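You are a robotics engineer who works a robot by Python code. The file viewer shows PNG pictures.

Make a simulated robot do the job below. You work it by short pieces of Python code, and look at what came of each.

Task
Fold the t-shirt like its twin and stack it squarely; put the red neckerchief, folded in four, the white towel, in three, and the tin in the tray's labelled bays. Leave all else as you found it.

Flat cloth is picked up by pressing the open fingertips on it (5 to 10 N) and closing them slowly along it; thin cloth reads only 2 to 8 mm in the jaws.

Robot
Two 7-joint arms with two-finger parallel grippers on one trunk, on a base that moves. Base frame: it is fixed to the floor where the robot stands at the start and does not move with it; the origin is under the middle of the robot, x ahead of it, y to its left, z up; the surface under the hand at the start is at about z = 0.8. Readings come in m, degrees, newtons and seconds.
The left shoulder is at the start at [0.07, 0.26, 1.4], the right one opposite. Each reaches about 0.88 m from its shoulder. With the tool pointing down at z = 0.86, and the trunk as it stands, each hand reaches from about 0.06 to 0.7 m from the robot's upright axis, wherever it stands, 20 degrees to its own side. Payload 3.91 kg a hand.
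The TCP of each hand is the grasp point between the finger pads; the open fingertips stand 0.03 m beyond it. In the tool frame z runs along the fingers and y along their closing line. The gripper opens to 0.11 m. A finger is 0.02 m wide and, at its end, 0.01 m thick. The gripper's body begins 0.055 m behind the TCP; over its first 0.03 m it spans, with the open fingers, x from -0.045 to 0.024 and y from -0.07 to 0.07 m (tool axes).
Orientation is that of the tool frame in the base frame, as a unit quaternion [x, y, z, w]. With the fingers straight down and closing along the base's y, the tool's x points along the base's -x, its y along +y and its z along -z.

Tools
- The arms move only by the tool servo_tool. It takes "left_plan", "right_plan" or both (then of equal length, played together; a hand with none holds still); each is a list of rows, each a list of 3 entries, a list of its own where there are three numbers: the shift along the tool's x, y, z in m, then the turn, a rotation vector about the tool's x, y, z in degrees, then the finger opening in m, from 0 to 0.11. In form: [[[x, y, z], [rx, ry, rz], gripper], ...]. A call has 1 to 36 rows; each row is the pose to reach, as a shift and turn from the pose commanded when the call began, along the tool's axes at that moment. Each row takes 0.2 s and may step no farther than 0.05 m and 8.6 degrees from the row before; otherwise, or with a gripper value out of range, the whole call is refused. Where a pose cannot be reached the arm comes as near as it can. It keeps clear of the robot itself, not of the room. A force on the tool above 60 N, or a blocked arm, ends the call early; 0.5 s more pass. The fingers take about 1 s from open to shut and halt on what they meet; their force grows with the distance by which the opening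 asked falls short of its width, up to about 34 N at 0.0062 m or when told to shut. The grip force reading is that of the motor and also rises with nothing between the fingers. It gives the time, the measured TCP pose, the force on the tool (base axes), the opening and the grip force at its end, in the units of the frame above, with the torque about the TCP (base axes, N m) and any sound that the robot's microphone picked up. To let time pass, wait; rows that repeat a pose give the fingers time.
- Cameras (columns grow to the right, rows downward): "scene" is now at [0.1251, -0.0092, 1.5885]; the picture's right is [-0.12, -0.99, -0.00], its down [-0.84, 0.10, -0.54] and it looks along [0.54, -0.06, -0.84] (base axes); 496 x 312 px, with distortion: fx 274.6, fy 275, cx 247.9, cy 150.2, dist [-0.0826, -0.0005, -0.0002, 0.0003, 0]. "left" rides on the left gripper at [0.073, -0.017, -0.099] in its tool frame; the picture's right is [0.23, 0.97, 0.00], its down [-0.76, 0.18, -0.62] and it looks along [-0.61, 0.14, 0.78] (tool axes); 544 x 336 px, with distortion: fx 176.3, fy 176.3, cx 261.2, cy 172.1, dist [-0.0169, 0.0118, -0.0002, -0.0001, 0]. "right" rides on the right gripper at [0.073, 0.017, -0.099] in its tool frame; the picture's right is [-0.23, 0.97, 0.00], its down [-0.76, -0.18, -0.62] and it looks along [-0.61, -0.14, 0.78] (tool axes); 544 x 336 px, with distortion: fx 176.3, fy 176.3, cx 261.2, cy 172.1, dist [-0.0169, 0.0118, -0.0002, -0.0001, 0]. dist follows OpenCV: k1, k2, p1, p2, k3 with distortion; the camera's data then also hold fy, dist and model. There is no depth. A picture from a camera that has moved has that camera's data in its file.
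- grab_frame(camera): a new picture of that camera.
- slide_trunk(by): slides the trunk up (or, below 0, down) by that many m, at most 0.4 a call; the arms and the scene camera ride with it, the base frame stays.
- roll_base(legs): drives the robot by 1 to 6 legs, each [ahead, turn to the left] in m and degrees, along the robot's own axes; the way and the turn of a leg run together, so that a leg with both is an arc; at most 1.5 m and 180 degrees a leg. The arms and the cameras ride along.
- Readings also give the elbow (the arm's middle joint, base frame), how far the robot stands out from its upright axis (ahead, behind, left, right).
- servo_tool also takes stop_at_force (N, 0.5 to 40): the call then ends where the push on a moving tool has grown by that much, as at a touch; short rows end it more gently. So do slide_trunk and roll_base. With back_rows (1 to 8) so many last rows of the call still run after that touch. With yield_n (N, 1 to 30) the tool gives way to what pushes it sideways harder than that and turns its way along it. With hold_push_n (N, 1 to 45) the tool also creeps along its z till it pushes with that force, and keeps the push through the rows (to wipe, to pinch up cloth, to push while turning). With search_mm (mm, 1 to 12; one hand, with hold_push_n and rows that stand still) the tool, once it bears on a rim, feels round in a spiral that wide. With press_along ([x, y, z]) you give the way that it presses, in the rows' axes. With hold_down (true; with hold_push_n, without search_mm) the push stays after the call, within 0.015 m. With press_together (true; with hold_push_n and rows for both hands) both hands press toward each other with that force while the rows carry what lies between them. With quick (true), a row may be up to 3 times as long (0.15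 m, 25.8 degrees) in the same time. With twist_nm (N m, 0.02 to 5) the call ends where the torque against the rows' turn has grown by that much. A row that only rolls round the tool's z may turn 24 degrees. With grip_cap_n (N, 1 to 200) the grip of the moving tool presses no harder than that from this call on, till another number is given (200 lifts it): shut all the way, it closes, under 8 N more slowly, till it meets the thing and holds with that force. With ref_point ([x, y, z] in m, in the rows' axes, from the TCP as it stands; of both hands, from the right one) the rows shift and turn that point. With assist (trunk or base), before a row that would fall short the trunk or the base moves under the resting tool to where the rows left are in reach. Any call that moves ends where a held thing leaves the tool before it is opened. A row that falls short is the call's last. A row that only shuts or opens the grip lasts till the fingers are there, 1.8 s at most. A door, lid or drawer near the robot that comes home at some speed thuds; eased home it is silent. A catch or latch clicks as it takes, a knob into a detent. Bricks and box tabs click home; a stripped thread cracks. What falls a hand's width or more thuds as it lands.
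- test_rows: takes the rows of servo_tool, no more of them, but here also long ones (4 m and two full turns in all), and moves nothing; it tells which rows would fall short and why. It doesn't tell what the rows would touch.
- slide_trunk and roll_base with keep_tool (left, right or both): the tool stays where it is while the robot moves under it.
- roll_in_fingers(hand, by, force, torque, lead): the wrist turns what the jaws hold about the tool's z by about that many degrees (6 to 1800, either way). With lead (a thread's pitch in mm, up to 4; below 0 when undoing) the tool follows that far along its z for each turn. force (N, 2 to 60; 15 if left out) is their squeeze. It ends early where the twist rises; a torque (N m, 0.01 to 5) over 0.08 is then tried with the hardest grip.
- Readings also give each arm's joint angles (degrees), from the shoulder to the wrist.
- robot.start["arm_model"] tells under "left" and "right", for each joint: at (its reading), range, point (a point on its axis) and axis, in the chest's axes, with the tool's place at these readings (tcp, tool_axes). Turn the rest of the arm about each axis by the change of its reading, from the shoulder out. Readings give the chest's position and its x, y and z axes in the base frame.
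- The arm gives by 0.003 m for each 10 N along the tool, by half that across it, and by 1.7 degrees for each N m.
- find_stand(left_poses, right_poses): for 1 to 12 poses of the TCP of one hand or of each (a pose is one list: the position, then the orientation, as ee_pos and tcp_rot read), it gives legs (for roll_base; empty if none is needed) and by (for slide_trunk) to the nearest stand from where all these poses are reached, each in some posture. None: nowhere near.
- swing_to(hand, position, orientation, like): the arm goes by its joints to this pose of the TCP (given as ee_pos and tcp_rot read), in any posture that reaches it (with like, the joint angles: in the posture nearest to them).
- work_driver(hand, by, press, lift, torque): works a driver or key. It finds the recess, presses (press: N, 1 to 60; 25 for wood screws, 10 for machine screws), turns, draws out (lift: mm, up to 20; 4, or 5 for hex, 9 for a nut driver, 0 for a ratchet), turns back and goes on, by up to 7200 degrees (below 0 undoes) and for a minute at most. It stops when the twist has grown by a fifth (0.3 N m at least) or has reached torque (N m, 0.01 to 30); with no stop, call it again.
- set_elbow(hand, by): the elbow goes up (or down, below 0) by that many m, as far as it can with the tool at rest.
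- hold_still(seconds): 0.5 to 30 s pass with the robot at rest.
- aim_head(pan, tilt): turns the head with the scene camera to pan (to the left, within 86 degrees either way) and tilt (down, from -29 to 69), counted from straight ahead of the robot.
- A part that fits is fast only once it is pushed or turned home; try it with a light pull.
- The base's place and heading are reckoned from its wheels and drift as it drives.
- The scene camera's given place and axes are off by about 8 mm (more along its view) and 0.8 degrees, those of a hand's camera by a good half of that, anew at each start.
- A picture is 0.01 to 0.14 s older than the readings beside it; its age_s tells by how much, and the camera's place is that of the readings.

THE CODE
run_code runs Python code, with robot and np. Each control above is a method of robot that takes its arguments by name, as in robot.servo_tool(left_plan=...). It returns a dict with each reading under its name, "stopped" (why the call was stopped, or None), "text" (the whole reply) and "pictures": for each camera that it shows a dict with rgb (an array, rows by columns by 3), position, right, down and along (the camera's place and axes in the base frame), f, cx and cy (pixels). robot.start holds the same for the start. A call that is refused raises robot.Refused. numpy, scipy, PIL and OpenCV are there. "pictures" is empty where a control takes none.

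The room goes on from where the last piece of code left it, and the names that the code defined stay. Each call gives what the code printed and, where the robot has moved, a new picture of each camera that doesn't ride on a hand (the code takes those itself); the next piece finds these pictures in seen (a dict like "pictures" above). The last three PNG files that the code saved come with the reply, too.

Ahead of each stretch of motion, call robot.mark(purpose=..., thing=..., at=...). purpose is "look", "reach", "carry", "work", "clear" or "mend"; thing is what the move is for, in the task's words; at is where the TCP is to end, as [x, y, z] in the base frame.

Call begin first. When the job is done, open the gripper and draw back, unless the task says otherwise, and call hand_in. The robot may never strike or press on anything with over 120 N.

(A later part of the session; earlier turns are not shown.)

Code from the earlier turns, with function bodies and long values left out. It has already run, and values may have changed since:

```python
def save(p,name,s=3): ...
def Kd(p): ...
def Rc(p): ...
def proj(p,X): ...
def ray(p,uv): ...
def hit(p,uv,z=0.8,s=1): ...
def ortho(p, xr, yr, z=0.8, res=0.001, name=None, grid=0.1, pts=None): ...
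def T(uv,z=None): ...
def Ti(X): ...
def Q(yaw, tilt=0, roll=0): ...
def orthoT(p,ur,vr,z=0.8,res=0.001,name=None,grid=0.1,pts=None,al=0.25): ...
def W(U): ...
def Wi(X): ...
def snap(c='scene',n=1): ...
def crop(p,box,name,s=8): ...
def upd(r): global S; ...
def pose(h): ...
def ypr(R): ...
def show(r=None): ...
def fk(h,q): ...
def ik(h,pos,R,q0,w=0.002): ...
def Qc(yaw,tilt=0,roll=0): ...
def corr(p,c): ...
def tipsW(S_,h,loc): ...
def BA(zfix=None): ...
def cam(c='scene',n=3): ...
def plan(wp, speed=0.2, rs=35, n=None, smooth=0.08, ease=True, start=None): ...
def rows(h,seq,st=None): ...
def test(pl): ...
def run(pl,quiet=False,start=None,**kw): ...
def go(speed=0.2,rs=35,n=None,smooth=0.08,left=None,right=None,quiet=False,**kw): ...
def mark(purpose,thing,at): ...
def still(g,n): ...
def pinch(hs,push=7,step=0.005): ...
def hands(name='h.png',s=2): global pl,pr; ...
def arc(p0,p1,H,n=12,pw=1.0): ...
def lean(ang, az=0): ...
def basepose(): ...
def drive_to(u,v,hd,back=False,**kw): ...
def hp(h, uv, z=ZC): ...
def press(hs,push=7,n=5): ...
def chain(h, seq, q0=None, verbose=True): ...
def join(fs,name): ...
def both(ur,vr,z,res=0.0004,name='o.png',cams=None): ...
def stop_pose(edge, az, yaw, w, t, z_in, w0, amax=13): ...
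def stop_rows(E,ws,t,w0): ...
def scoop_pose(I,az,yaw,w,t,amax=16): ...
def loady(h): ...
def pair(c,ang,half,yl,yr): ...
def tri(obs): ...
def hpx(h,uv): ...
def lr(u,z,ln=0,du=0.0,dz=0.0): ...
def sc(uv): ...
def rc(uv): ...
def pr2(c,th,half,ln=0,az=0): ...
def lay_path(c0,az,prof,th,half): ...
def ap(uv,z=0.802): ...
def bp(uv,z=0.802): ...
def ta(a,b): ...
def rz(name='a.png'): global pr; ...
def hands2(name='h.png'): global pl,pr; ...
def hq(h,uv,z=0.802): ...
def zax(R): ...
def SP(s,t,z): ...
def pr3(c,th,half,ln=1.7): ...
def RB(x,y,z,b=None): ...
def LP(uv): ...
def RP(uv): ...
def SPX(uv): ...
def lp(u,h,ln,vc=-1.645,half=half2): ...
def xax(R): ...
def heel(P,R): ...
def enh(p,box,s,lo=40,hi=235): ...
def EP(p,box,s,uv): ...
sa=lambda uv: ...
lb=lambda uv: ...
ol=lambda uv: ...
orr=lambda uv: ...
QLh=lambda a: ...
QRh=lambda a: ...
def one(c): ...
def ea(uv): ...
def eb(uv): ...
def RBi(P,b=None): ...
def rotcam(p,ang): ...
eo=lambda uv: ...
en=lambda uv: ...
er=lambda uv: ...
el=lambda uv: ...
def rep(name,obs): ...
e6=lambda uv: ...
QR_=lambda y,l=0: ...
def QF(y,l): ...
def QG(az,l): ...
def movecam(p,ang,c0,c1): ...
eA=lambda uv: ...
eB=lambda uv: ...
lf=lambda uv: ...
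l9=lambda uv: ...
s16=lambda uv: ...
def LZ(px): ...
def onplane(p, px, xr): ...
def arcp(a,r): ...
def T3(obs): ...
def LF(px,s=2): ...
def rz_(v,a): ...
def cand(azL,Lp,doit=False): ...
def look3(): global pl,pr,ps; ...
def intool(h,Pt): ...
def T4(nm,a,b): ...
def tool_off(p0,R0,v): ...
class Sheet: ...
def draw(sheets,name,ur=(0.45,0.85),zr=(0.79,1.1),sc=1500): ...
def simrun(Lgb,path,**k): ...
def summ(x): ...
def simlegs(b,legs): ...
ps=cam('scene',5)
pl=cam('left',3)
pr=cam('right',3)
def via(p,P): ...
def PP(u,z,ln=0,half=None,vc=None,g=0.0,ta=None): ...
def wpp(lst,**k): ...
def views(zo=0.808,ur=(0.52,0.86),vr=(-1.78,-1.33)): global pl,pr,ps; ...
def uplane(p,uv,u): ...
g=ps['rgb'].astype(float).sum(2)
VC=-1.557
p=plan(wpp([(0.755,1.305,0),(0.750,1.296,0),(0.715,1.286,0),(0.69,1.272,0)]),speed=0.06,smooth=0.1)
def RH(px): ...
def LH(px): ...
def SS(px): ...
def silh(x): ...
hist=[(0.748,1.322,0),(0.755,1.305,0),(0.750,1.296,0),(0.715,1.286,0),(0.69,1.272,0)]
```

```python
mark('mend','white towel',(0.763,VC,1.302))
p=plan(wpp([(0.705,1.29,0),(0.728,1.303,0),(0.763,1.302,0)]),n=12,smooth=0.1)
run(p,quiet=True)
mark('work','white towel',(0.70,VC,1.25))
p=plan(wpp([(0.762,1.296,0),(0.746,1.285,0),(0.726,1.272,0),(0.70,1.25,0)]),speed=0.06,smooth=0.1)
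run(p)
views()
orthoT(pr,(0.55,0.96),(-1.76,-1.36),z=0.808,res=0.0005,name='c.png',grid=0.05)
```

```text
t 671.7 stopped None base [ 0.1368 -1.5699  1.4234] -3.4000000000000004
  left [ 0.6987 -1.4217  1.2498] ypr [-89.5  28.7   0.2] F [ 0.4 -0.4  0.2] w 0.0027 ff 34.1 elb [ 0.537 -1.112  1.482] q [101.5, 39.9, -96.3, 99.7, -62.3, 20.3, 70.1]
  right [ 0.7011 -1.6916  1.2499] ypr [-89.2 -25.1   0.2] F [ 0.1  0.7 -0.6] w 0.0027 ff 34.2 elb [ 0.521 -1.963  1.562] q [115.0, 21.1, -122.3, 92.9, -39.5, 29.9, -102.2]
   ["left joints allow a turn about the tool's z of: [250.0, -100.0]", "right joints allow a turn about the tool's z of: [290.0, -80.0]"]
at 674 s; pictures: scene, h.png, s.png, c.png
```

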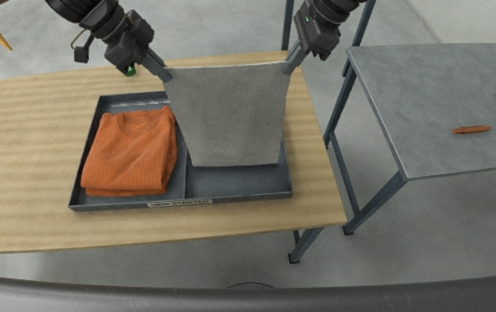

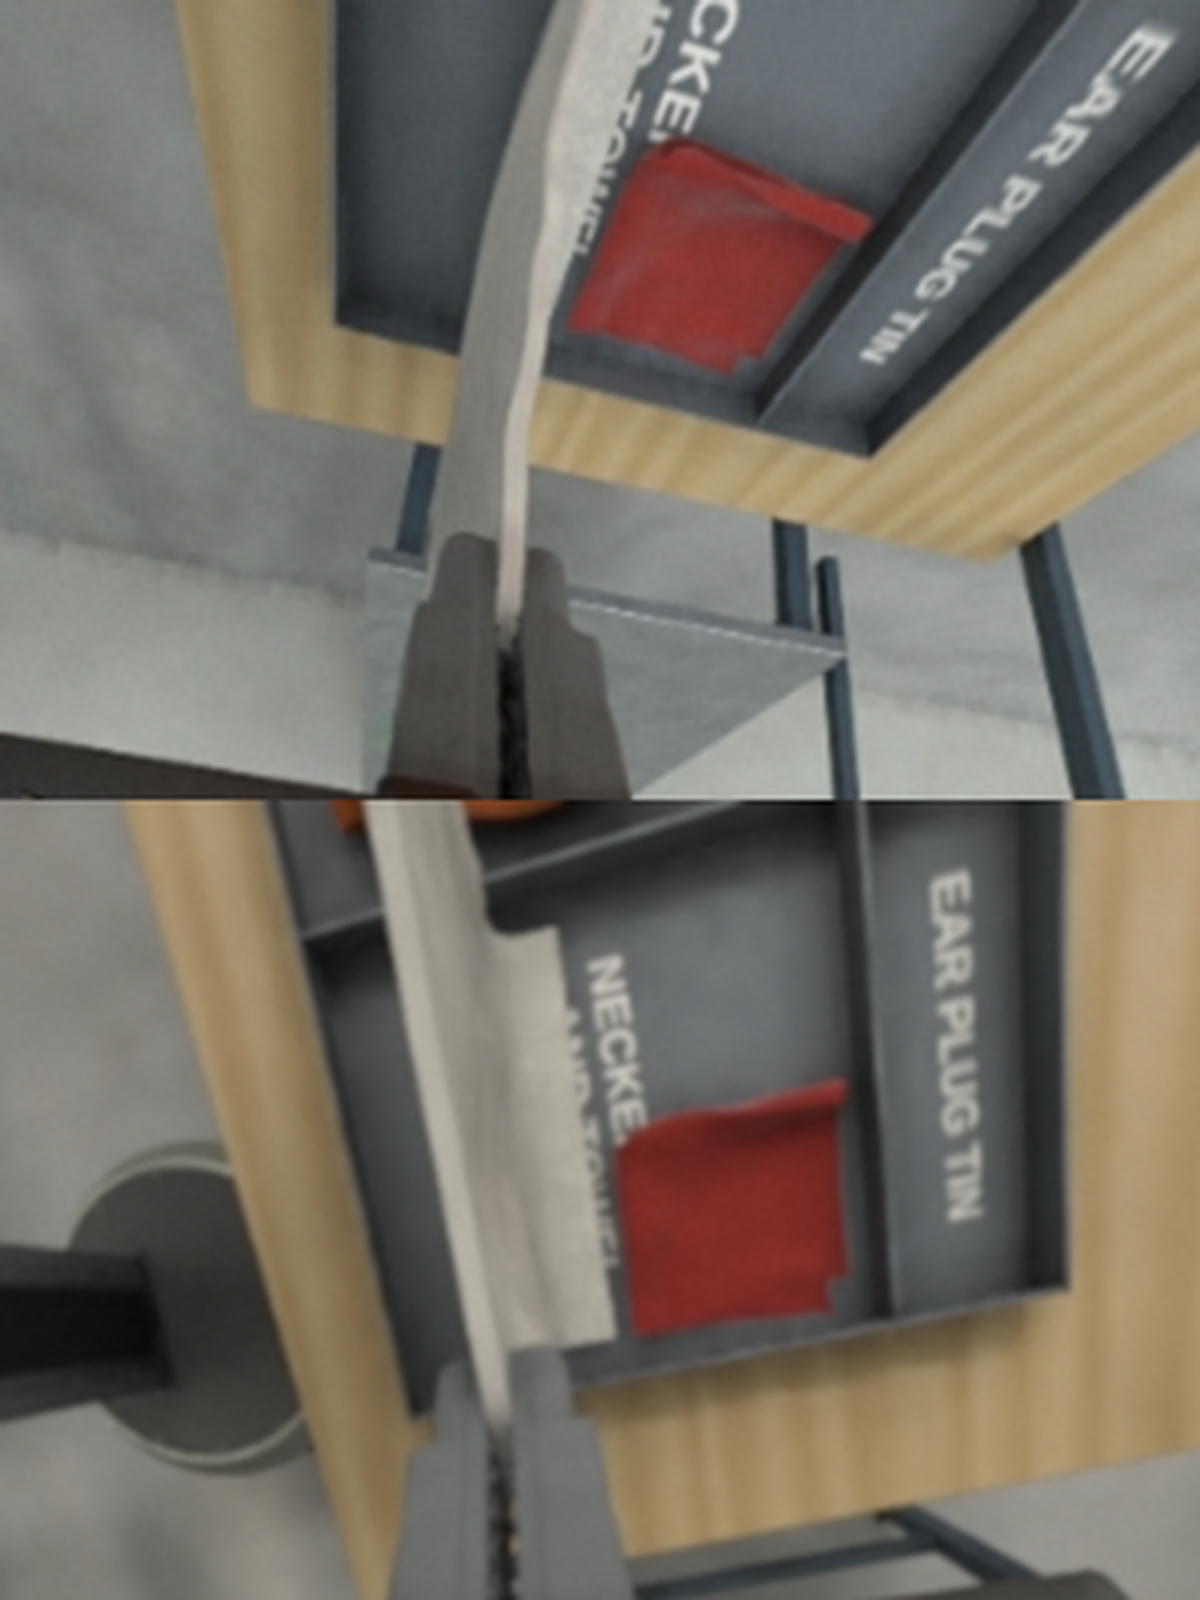

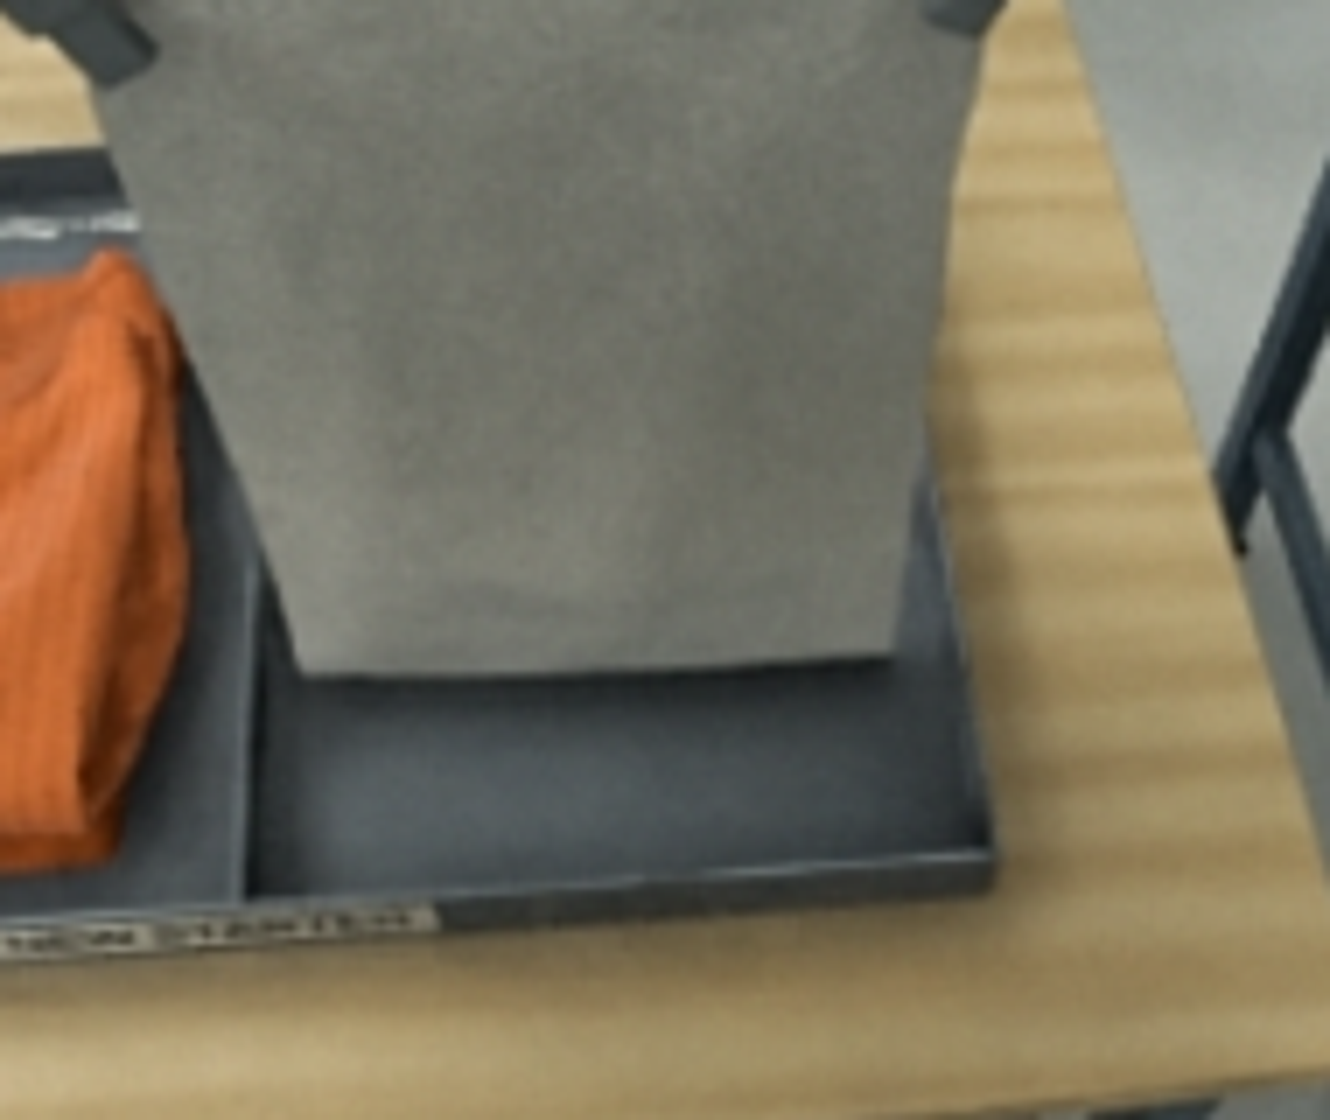

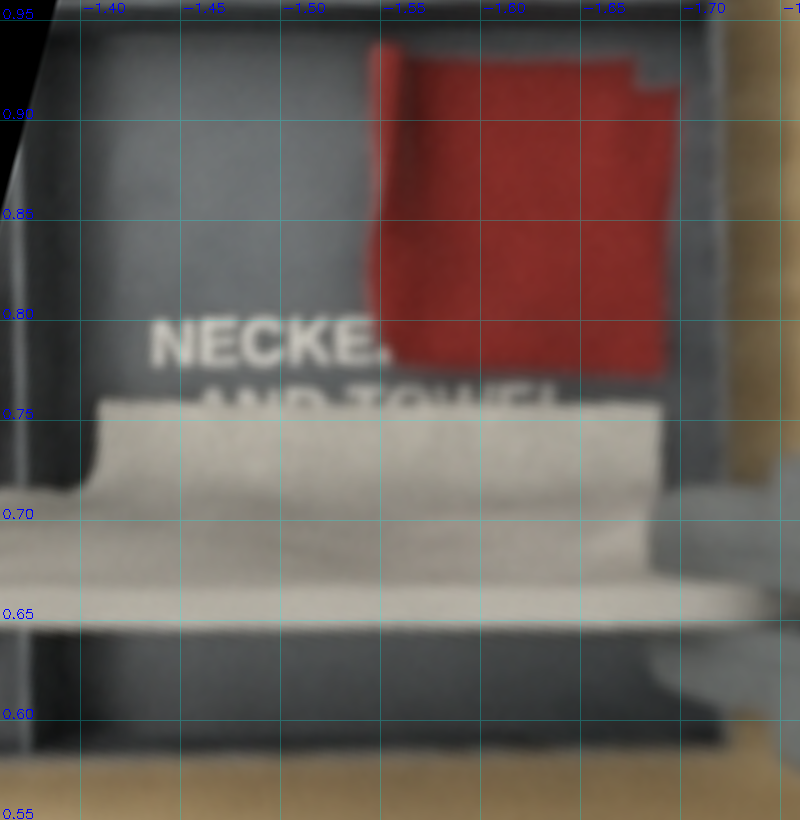

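```python
def start_sheet(Lg,N=33,mu=0.6,L=0.49):
    s=Sheet(Lg,L=L,N=N,mu=mu,hand=(0.765,1.31),wall=(0.589,0.595,0.835))
    if N<30: s.ks=2e6
    for w in [(0.765,1.294,0),(0.746,1.285,0),(0.726,1.272,0),(0.70,1.25,0)]: s.move(w,0.4)
    s.move(s.hand,0.4); s.x[:,0]+=(0.758-s.x[0,0])*np.clip(1-np.arange(N+1)/N*1.2,0,1); s.move(s.hand,0.3); return s
def summ(s):
    x=s.x; u=x[:,0]; n=len(u); i1=np.argmin(u[:n*3//5]); i2=i1+np.argmax(u[i1:]); return 'edge %.3f fold1 %.3f (s %.3f) fold2 %.3f (s %.3f) top %.3f zmax %.3f'%(u[0],u[i1]-.002,i1*s.h,u[i2]+.002,i2*s.h,u[-1],x[:-4,1].max())
def draw2(G,name): draw([[x-[0.049,0] for x in g] for g in G],name)
S0={k:start_sheet(*k) for k in [(0.013,33),(0.018,33),(0.024,33),(0.018,20)]}
def trial(path,name='c.png'):
    G=[]
    for k,s0 in S0.items():
        s=s0.copy(); fr=[s.x.copy()]
        for w in path:
            s.move(w,max(np.linalg.norm(np.array(w[:2])-s.hand[:2])/0.09,0.3)); fr.append(s.x.copy())
        s.move(s.hand,0.4); fr.append(s.x.copy()); print(k,'sil0 %.3f'%silh(s0.x),summ(s)); G.append(fr)
    draw2(G,name)
trial([(0.592,1.15,0),(0.60,1.13,0),(0.68,1.075,0),(0.772,0.992,0),(0.765,0.972,0),(0.69,0.915,15),(0.615,0.855,40)])
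```

```text
(0.013, 33) sil0 0.734 edge 0.758 fold1 0.596 (s 0.193) fold2 0.746 (s 0.342) top 0.615 zmax 0.819
(0.018, 33) sil0 0.741 edge 0.776 fold1 0.602 (s 0.178) fold2 0.752 (s 0.327) top 0.615 zmax 0.826
(0.024, 33) sil0 0.751 edge 0.779 fold1 0.605 (s 0.178) fold2 0.751 (s 0.327) top 0.615 zmax 0.832
(0.018, 20) sil0 0.705 edge 0.758 fold1 0.609 (s 0.147) fold2 0.742 (s 0.343) top 0.615 zmax 0.836
at 674 s; pictures: none, as the robot has not moved
```

```python
def start_sheet(Lg,N=33,mu=0.6,L=0.487):
    s=Sheet(Lg,L=L,N=N,mu=mu,hand=(0.70,1.25),wall=(0.589,0.595,0.835))
    if N<30: s.ks=2e6
    P=np.array([(0.758,0.8065),(0.722,0.8065),(0.712,0.812),(0.706,0.825),(0.70,0.95),(0.70,1.25)]); c=np.r_[0,np.cumsum(np.linalg.norm(np.diff(P,axis=0),axis=1))]
    t=np.linspace(0,c[-1],N+1); s.x=np.c_[np.interp(t,c,P[:,0]),np.interp(t,c,P[:,1])]; s.move(s.hand,0.8); return s
S0={k:start_sheet(*k) for k in [(0.013,33),(0.018,33),(0.024,33),(0.018,20)]}
def draw2(G,name):
    draw([[x-[0.049,0] for x in g] for g in G],name,ur=(0.50,0.78),zr=(0.79,1.02),sc=1400)
trial([(0.592,1.15,0),(0.60,1.13,0),(0.68,1.075,0),(0.772,0.992,0),(0.765,0.972,0),(0.69,0.915,15),(0.612,0.855,40)],'sim.png')
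trial([(0.590,1.145,0),(0.68,1.07,0),(0.775,0.985,0),(0.765,0.962,0),(0.69,0.91,15),(0.612,0.853,40)],'sim2.png')
```

```text
(0.013, 33) sil0 0.707 edge 0.760 fold1 0.596 (s 0.162) fold2 0.758 (s 0.325) top 0.612 zmax 0.819
(0.018, 33) sil0 0.706 edge 0.760 fold1 0.596 (s 0.162) fold2 0.757 (s 0.325) top 0.612 zmax 0.825
(0.024, 33) sil0 0.707 edge 0.760 fold1 0.610 (s 0.162) fold2 0.759 (s 0.325) top 0.612 zmax 0.832
(0.018, 20) sil0 0.706 edge 0.757 fold1 0.598 (s 0.170) fold2 0.745 (s 0.317) top 0.612 zmax 0.834
(0.013, 33) sil0 0.707 edge 0.760 fold1 0.596 (s 0.162) fold2 0.758 (s 0.325) top 0.612 zmax 0.819
(0.018, 33) sil0 0.706 edge 0.760 fold1 0.596 (s 0.162) fold2 0.755 (s 0.325) top 0.612 zmax 0.824
(0.024, 33) sil0 0.707 edge 0.760 fold1 0.602 (s 0.162) fold2 0.757 (s 0.325) top 0.612 zmax 0.832
(0.018, 20) sil0 0.706 edge 0.757 fold1 0.596 (s 0.170) fold2 0.741 (s 0.317) top 0.612 zmax 0.835
at 674 s; pictures: sim.png, sim2.png
```

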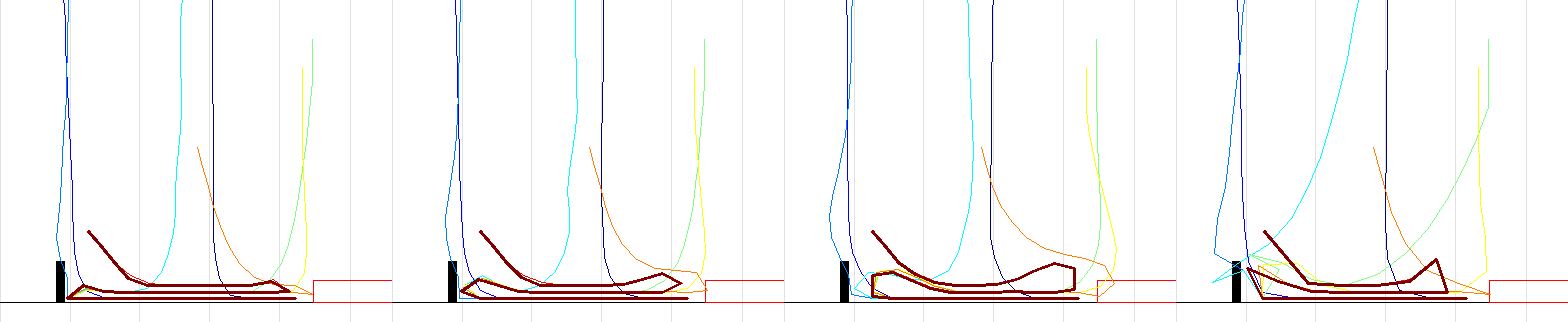

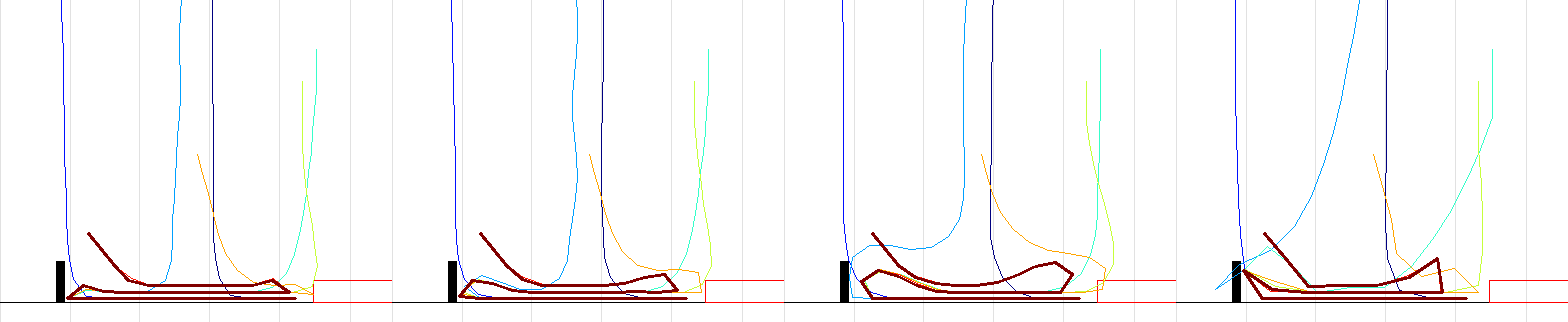

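```python
mark('work','white towel',(0.69,VC,1.07))
p=plan(wpp([(0.596,1.152,0),(0.604,1.138,0),(0.69,1.07,0)]),speed=0.075,smooth=0.08)
r=test(p)
if 'every row' in r['text']:
    run(p); views()
    orthoT(pr,(0.55,0.96),(-1.76,-1.36),z=0.812,res=0.0005,name='c.png',grid=0.05)
```

```text
test 20 every row is in reach
t 678.0 stopped None base [ 0.137  -1.5699  1.4263] -3.4000000000000004
  left [ 0.6878 -1.4225  1.0698] ypr [-88.9  29.1  -0.4] F [ 0.4 -0.4  0.3] w 0.0027 ff 33.6 elb [ 0.542 -1.119  1.375] q [81.8, 38.5, -101.9, 94.2, -48.7, 7.8, 59.4]
  right [ 0.692  -1.6908  1.0704] ypr [-89.5 -25.1  -0.3] F [ 0.3  0.2 -0.4] w 0.0027 ff 33.9 elb [ 0.552 -1.954  1.436] q [94.2, 19.3, -124.5, 86.9, -33.8, 16.1, -111.2]
   ["left joints allow a turn about the tool's z of: [240.0, -120.0]", "right joints allow a turn about the tool's z of: [300.0, -70.0]"]
at 679 s; pictures: scene, h.png, s.png, c.png
```

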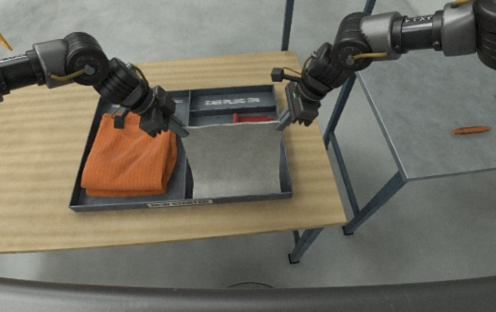

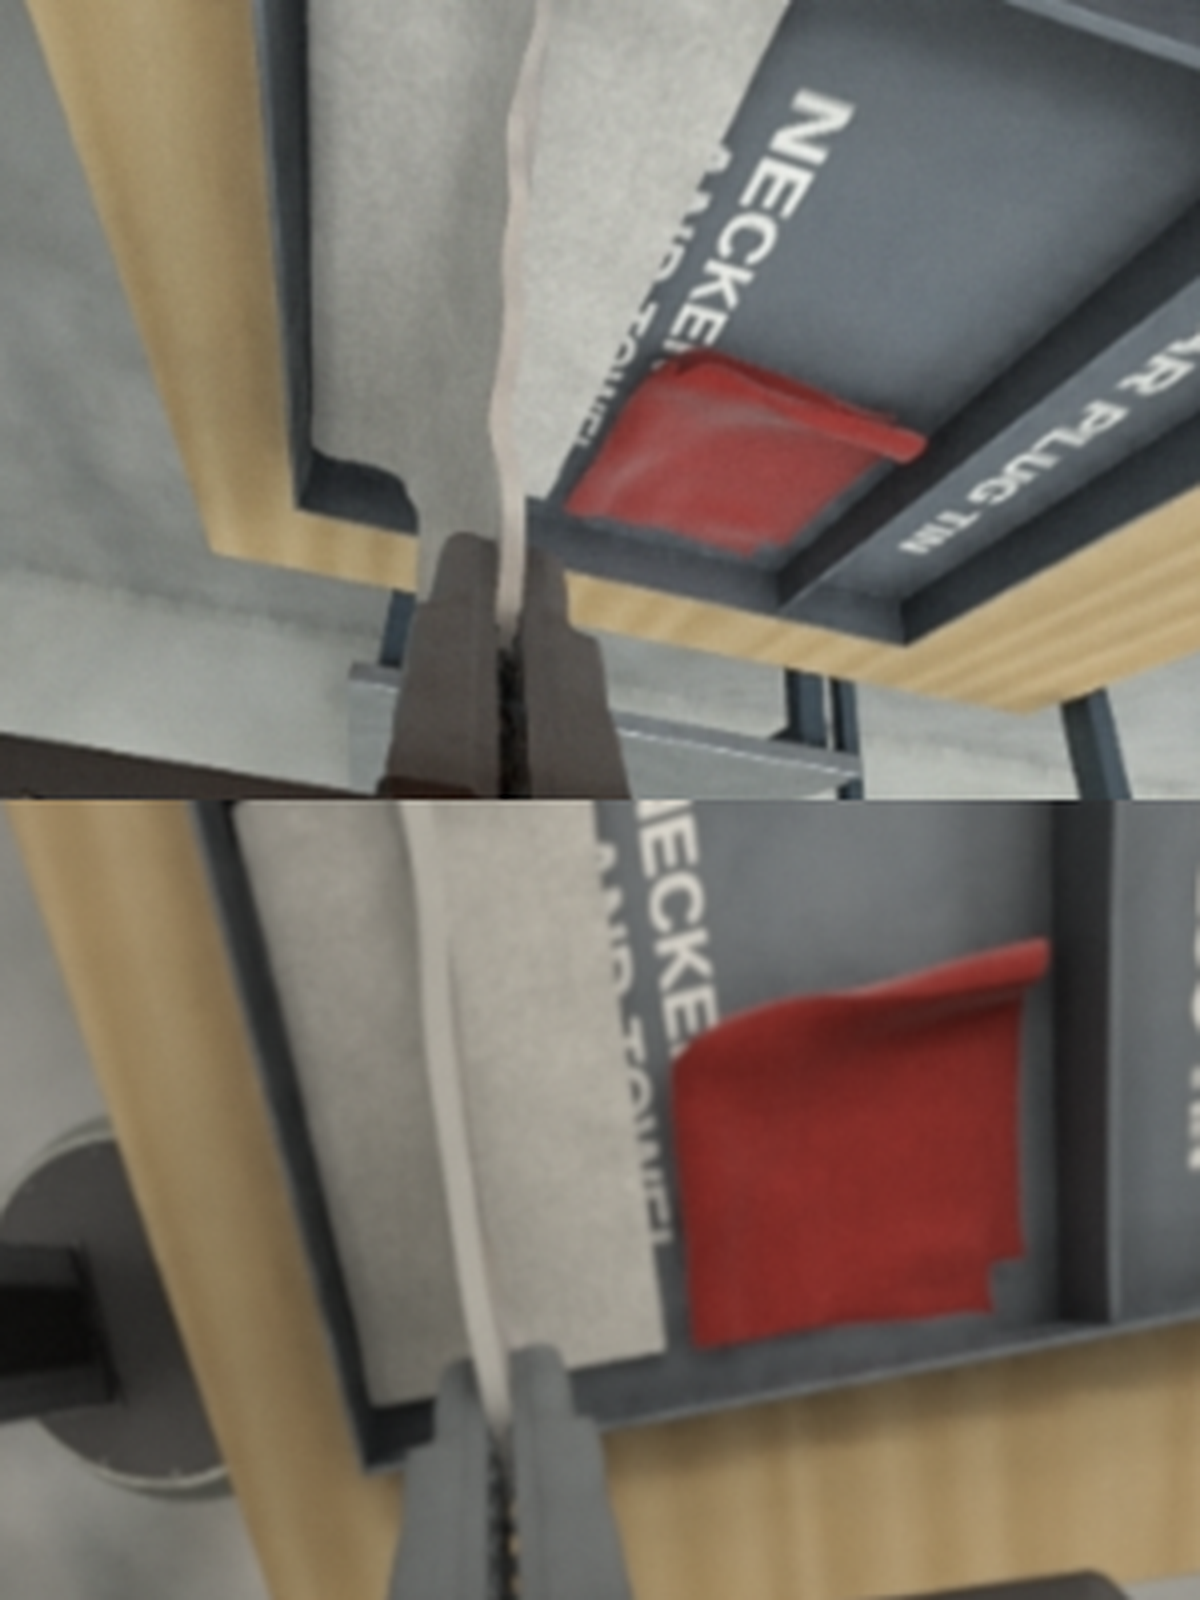

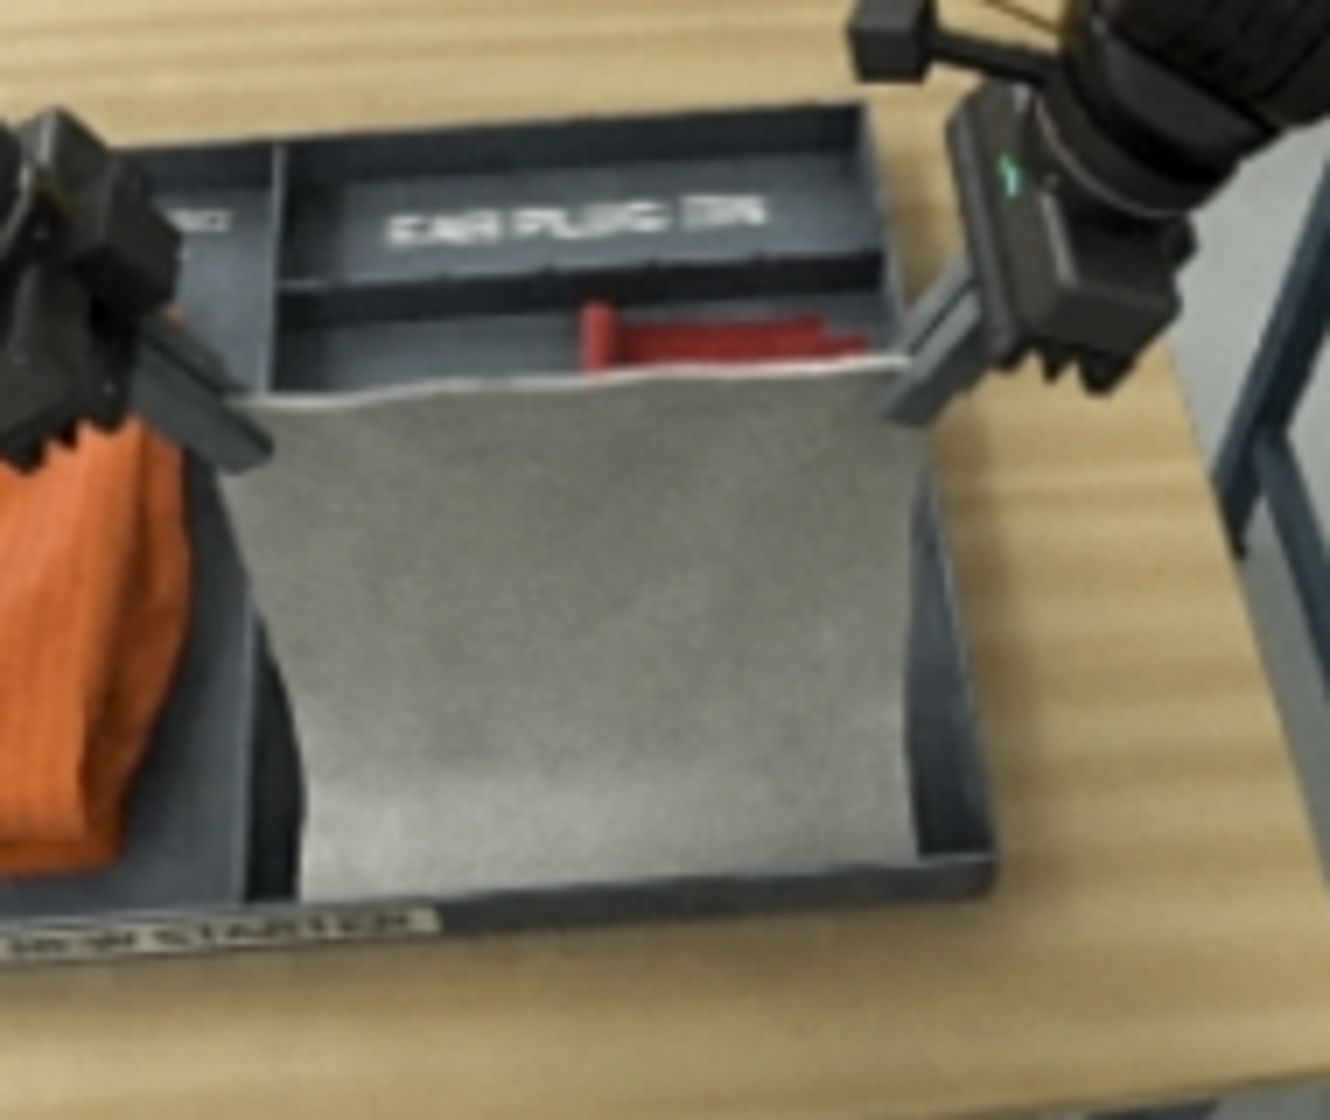

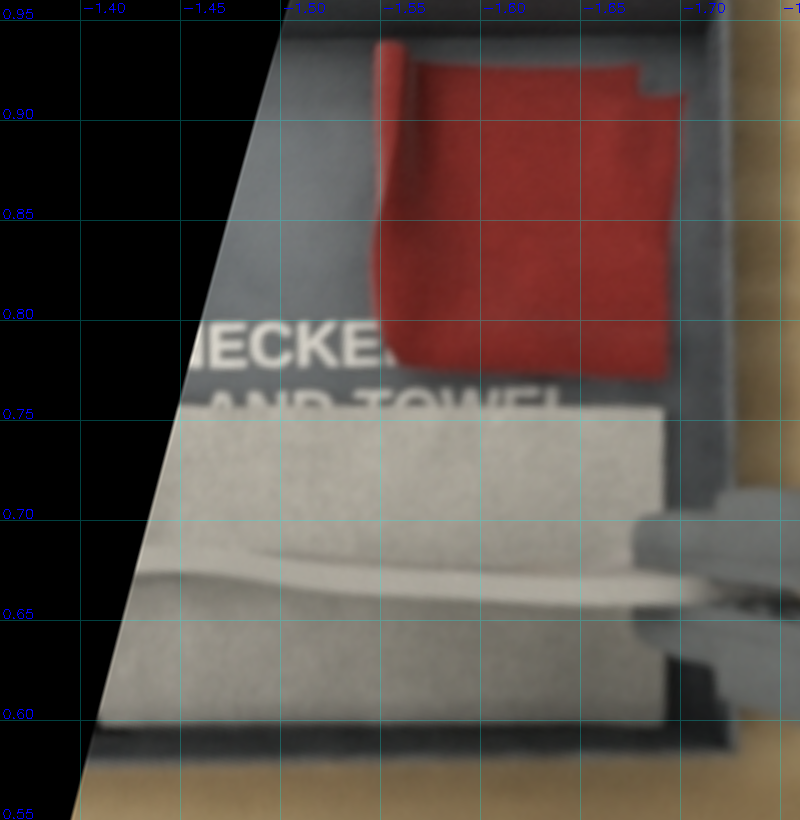

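```python
mark('work','white towel',(0.68,VC,0.905))
p=plan(wpp([(0.773,0.990,0),(0.766,0.967,0),(0.68,0.905,18)]),speed=0.075,smooth=0.08,rs=25)
r=test(p)
if 'every row' in r['text']:
    run(p); views()
    orthoT(ps,(0.55,0.96),(-1.76,-1.36),z=0.818,res=0.0005,name='c.png',grid=0.05)
    hands2('h.png')
```

```text
test 19 every row is in reach
t 683.8 stopped None base [ 0.1367 -1.5695  1.4228] -3.4000000000000004
  left [ 0.6779 -1.4218  0.9054] ypr [-98.9  27.5  20.5] F [ 0.6 -0.4  0.5] w 0.0027 ff 33.7 elb [ 0.509 -1.126  1.263] q [61.8, 36.8, -107.6, 87.2, -19.7, -12.0, 36.7]
  right [ 0.6822 -1.6913  0.9049] ypr [-81.2 -23.7  20.1] F [ 0.2  0.3 -0.3] w 0.0027 ff 34.1 elb [ 0.525 -1.959  1.291] q [71.4, 20.4, -123.2, 80.3, -17.1, -10.1, -132.6]
   ["left joints allow a turn about the tool's z of: [230.0, -210.0]", "right joints allow a turn about the tool's z of: [360.0, -50.0]"]
at 684 s; pictures: scene, s.png, c.png, h.png
```

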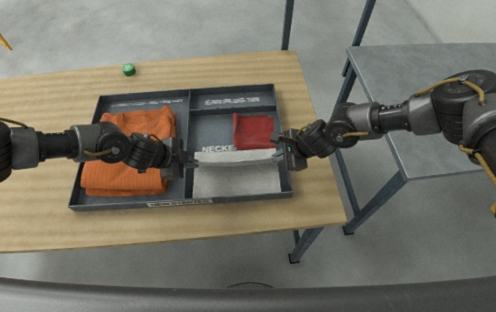

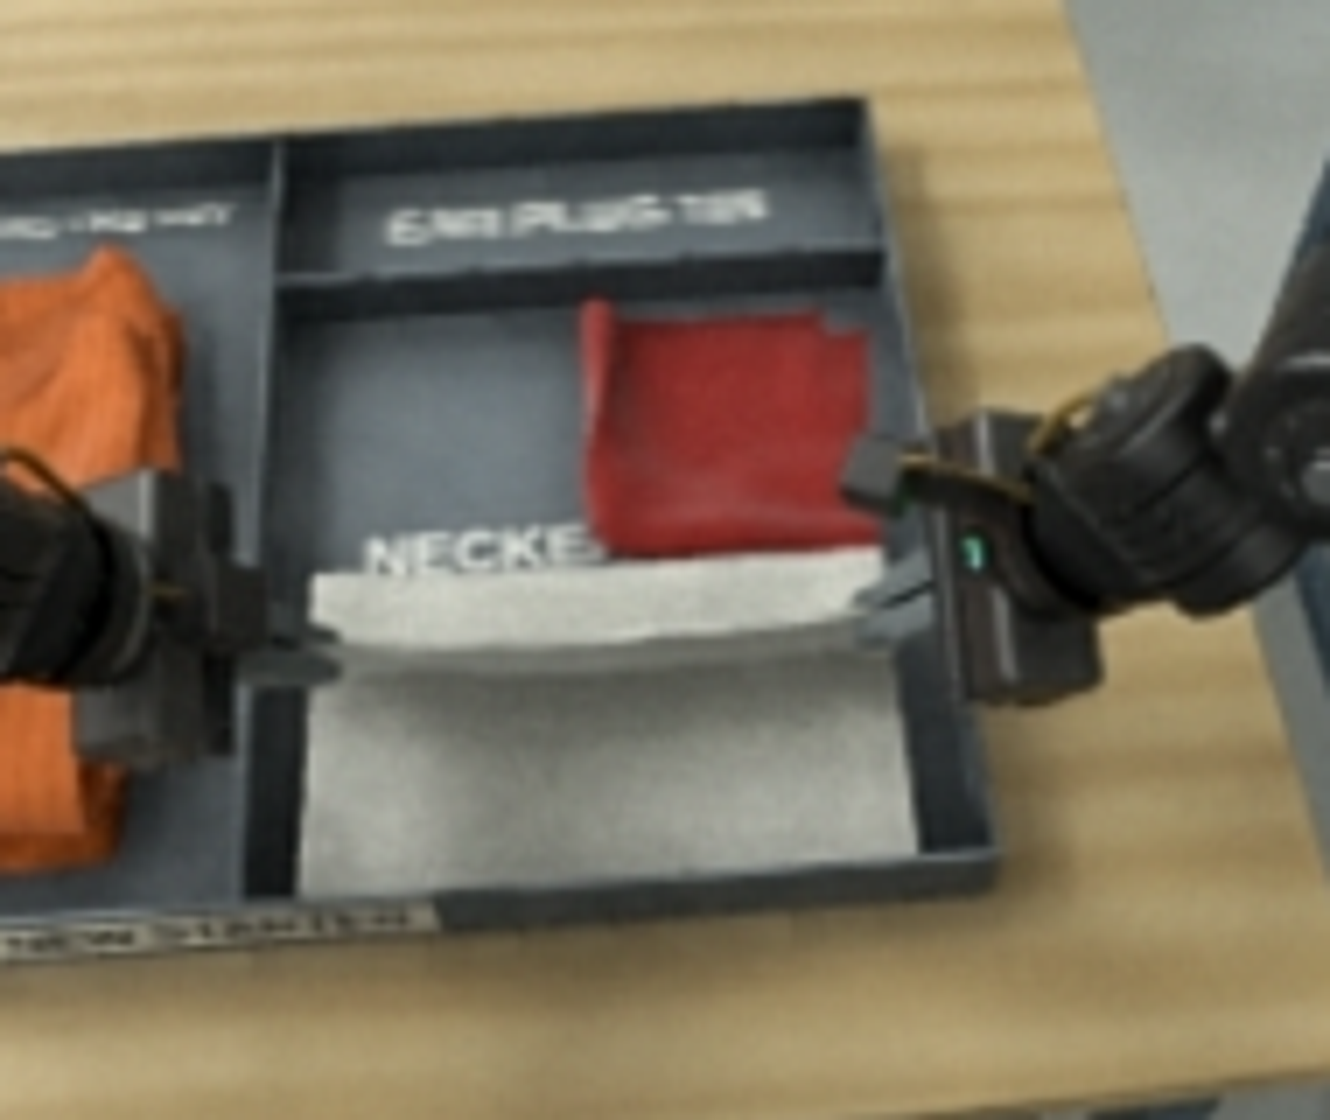

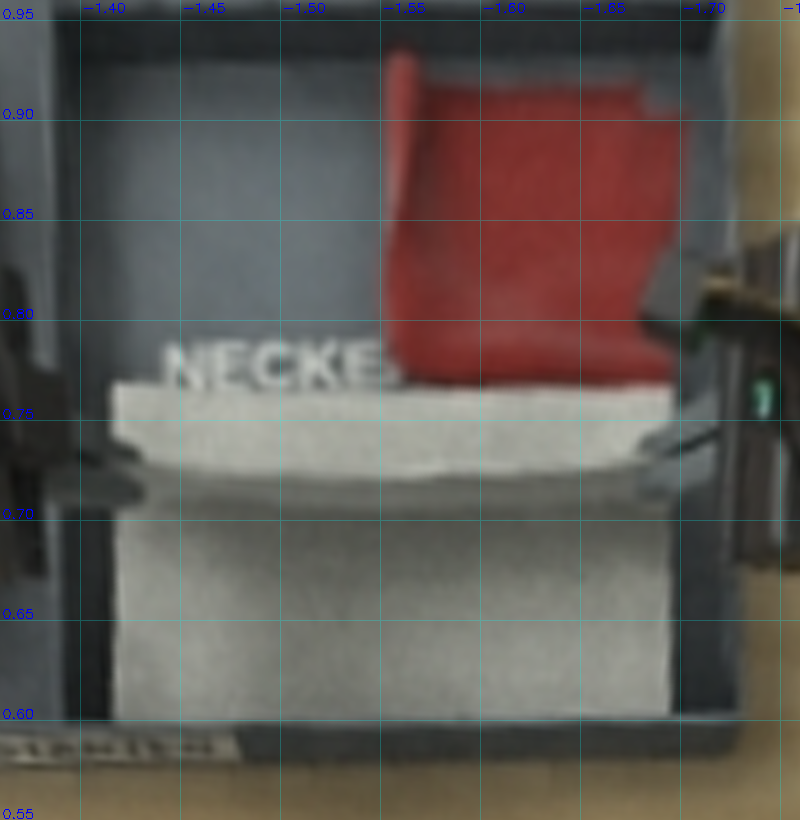

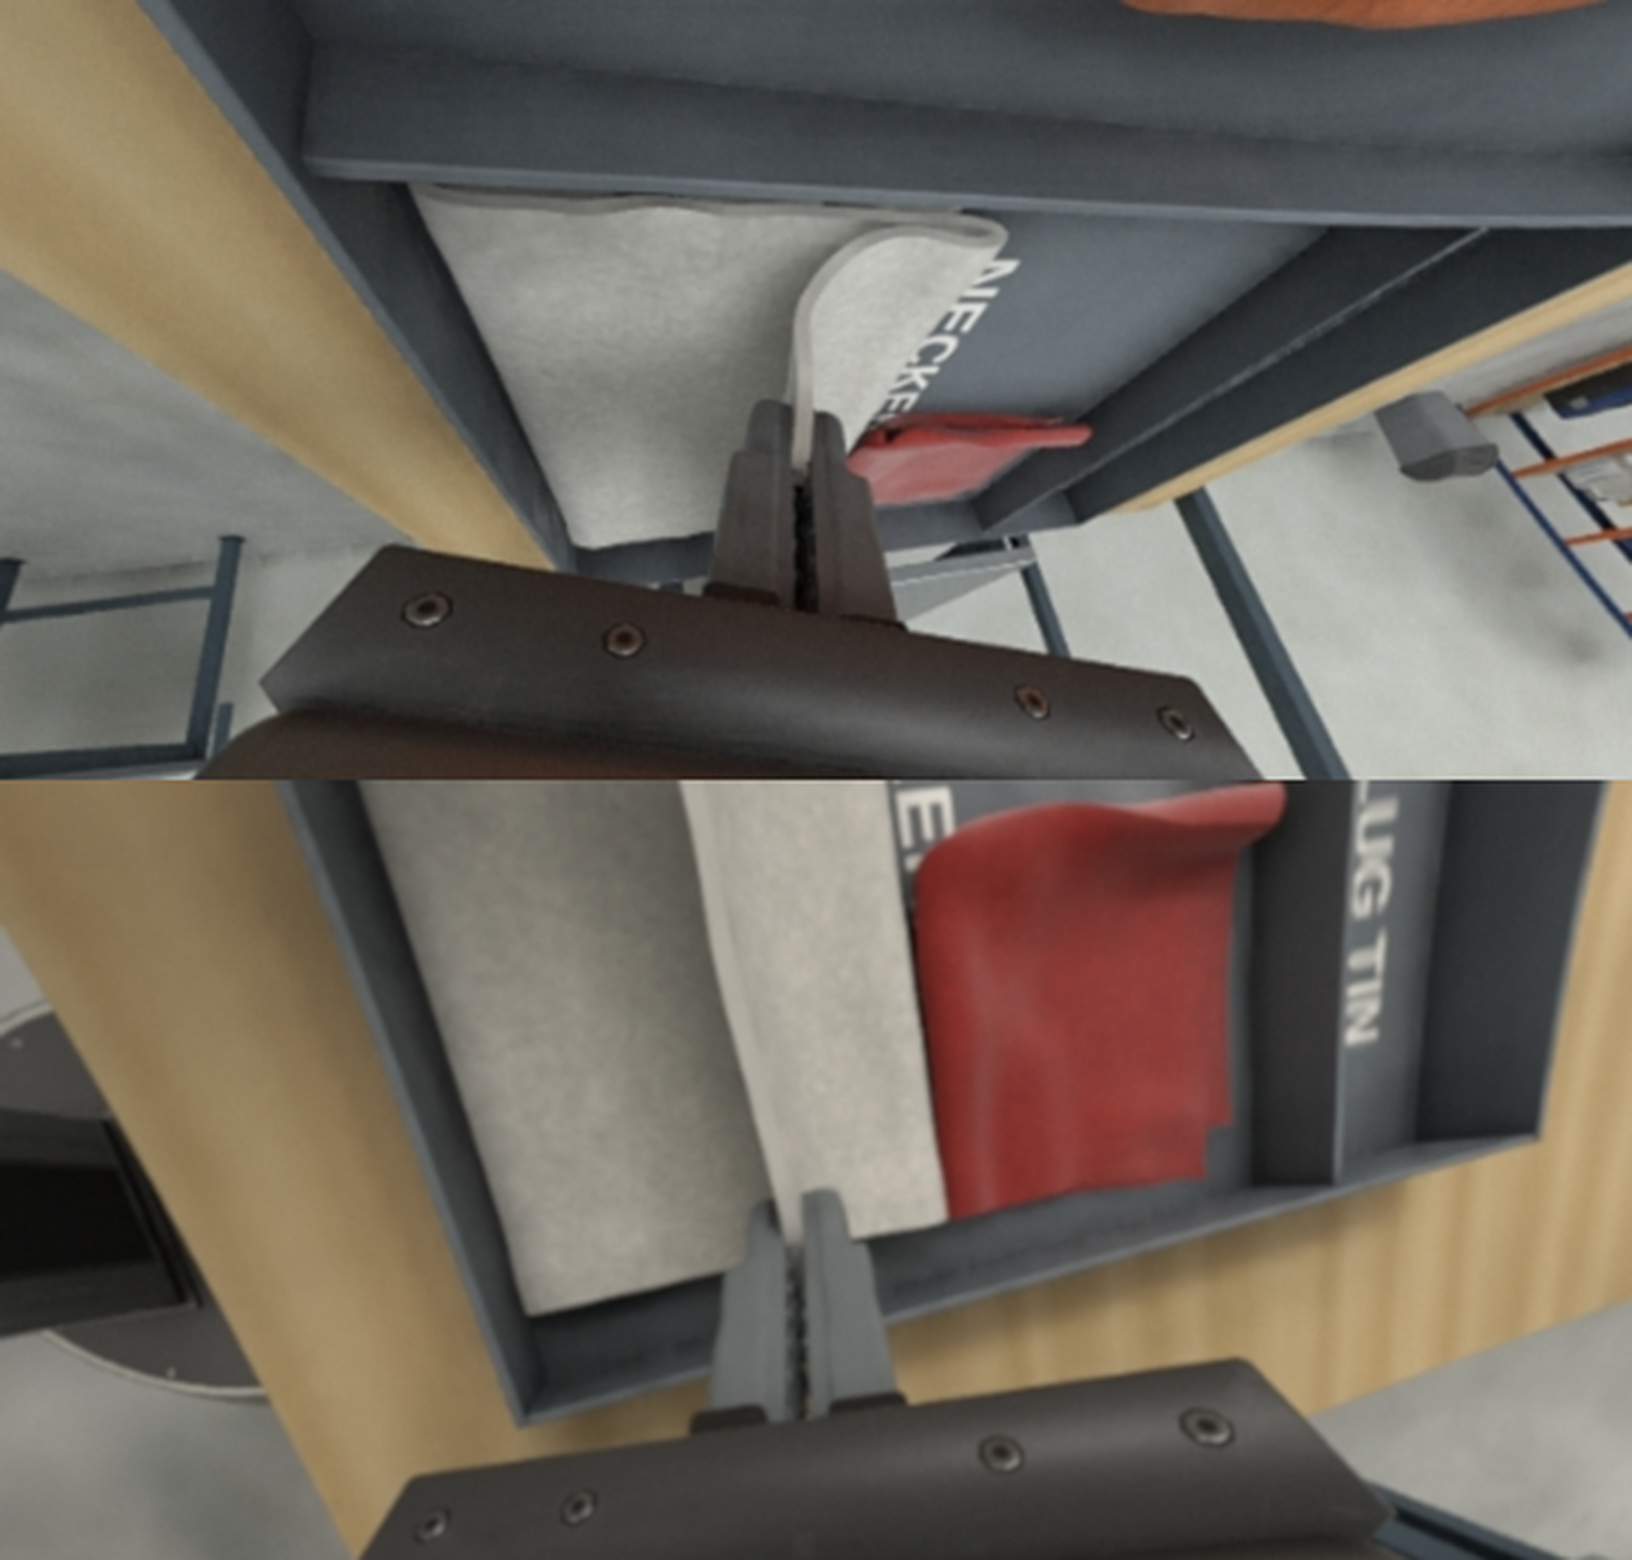

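```python
def vplane(p,uv,v):
    d=ray(p,np.atleast_2d(np.array(uv,float))); a=Wi(p['position']); out=[]
    for w in d:
        b=Wi(p['position']+w); out.append(a+(b-a)*(v-a[1])/(b[1]-a[1]))
    return np.array(out)
px=np.array([(800,480),(803,400),(803,330),(812,285),(835,255),(870,235),(910,230),(950,238),(985,241),(1002,233),(990,221),(960,215),(880,213),(700,205),(560,207),(430,193),(412,186)])
P=vplane(pl,(px+.5)/3-.5,-1.414); c=np.r_[0,np.cumsum(np.linalg.norm(np.diff(P,axis=0),axis=1))]
for q,s_ in zip(P,c): print(q.round(3),round(s_,3))
print(pose('left')[0])
print(tri([LP((1005,235)),EP(ps,(150,70),7,(313,576))]))
```

```text
[ 0.678 -1.414  0.903] 0.0
[ 0.683 -1.414  0.882] 0.021
[ 0.688 -1.414  0.861] 0.042
[ 0.693 -1.414  0.847] 0.058
[ 0.702 -1.414  0.836] 0.073
[ 0.715 -1.414  0.827] 0.088
[ 0.729 -1.414  0.825] 0.102
[ 0.742 -1.414  0.827] 0.115
[ 0.754 -1.414  0.828] 0.127
[ 0.762 -1.414  0.824] 0.136
[ 0.759 -1.414  0.819] 0.141
[ 0.749 -1.414  0.817] 0.152
[ 0.721 -1.414  0.818] 0.18
[ 0.667 -1.414  0.819] 0.234
[ 0.632 -1.414  0.823] 0.269
[ 0.603 -1.414  0.82 ] 0.298
[ 0.599 -1.414  0.818] 0.302
[ 0.6779 -1.4218  0.9054]
(array([ 0.7658, -1.4169,  0.8212]), [0.0003, 0.0003])
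at 684 s; pictures: none, as the robot has not moved
```

```python
mark('work','white towel',(0.621,VC,0.857))
p=plan(wpp([(0.645,0.876,28),(0.621,0.857,34)]),speed=0.06,smooth=0.08,rs=20)
r=test(p)
if 'every row' in r['text']:
    run(p); views()
    orthoT(ps,(0.55,0.96),(-1.76,-1.36),z=0.82,res=0.0005,name='c.png',grid=0.05)
    hands2('h.png')
```

```text
test 9 every row is in reach
t 686.2 stopped None base [ 0.1368 -1.5696  1.4239] -3.4000000000000004
  left [ 0.6195 -1.4224  0.8563] ypr [-106.7   23.7   37.7] F [ 0.5 -0.3  0.3] w 0.0027 ff 33.8 elb [ 0.459 -1.115  1.206] q [48.4, 38.3, -112.9, 91.2, 10.6, -24.8, 14.1]
  right [ 0.6226 -1.6922  0.8573] ypr [-74.5 -20.5  36.5] F [ 0.1  0.3 -0.3] w 0.0027 ff 34.1 elb [ 0.485 -1.979  1.23 ] q [60.3, 23.5, -129.0, 86.9, 8.9, -29.4, -152.5]
   ["left joints allow a turn about the tool's z of: [200.0, -240.0]", "right joints allow a turn about the tool's z of: [360.0, -30.0]"]
at 686 s; pictures: scene, s.png, c.png, h.png
```

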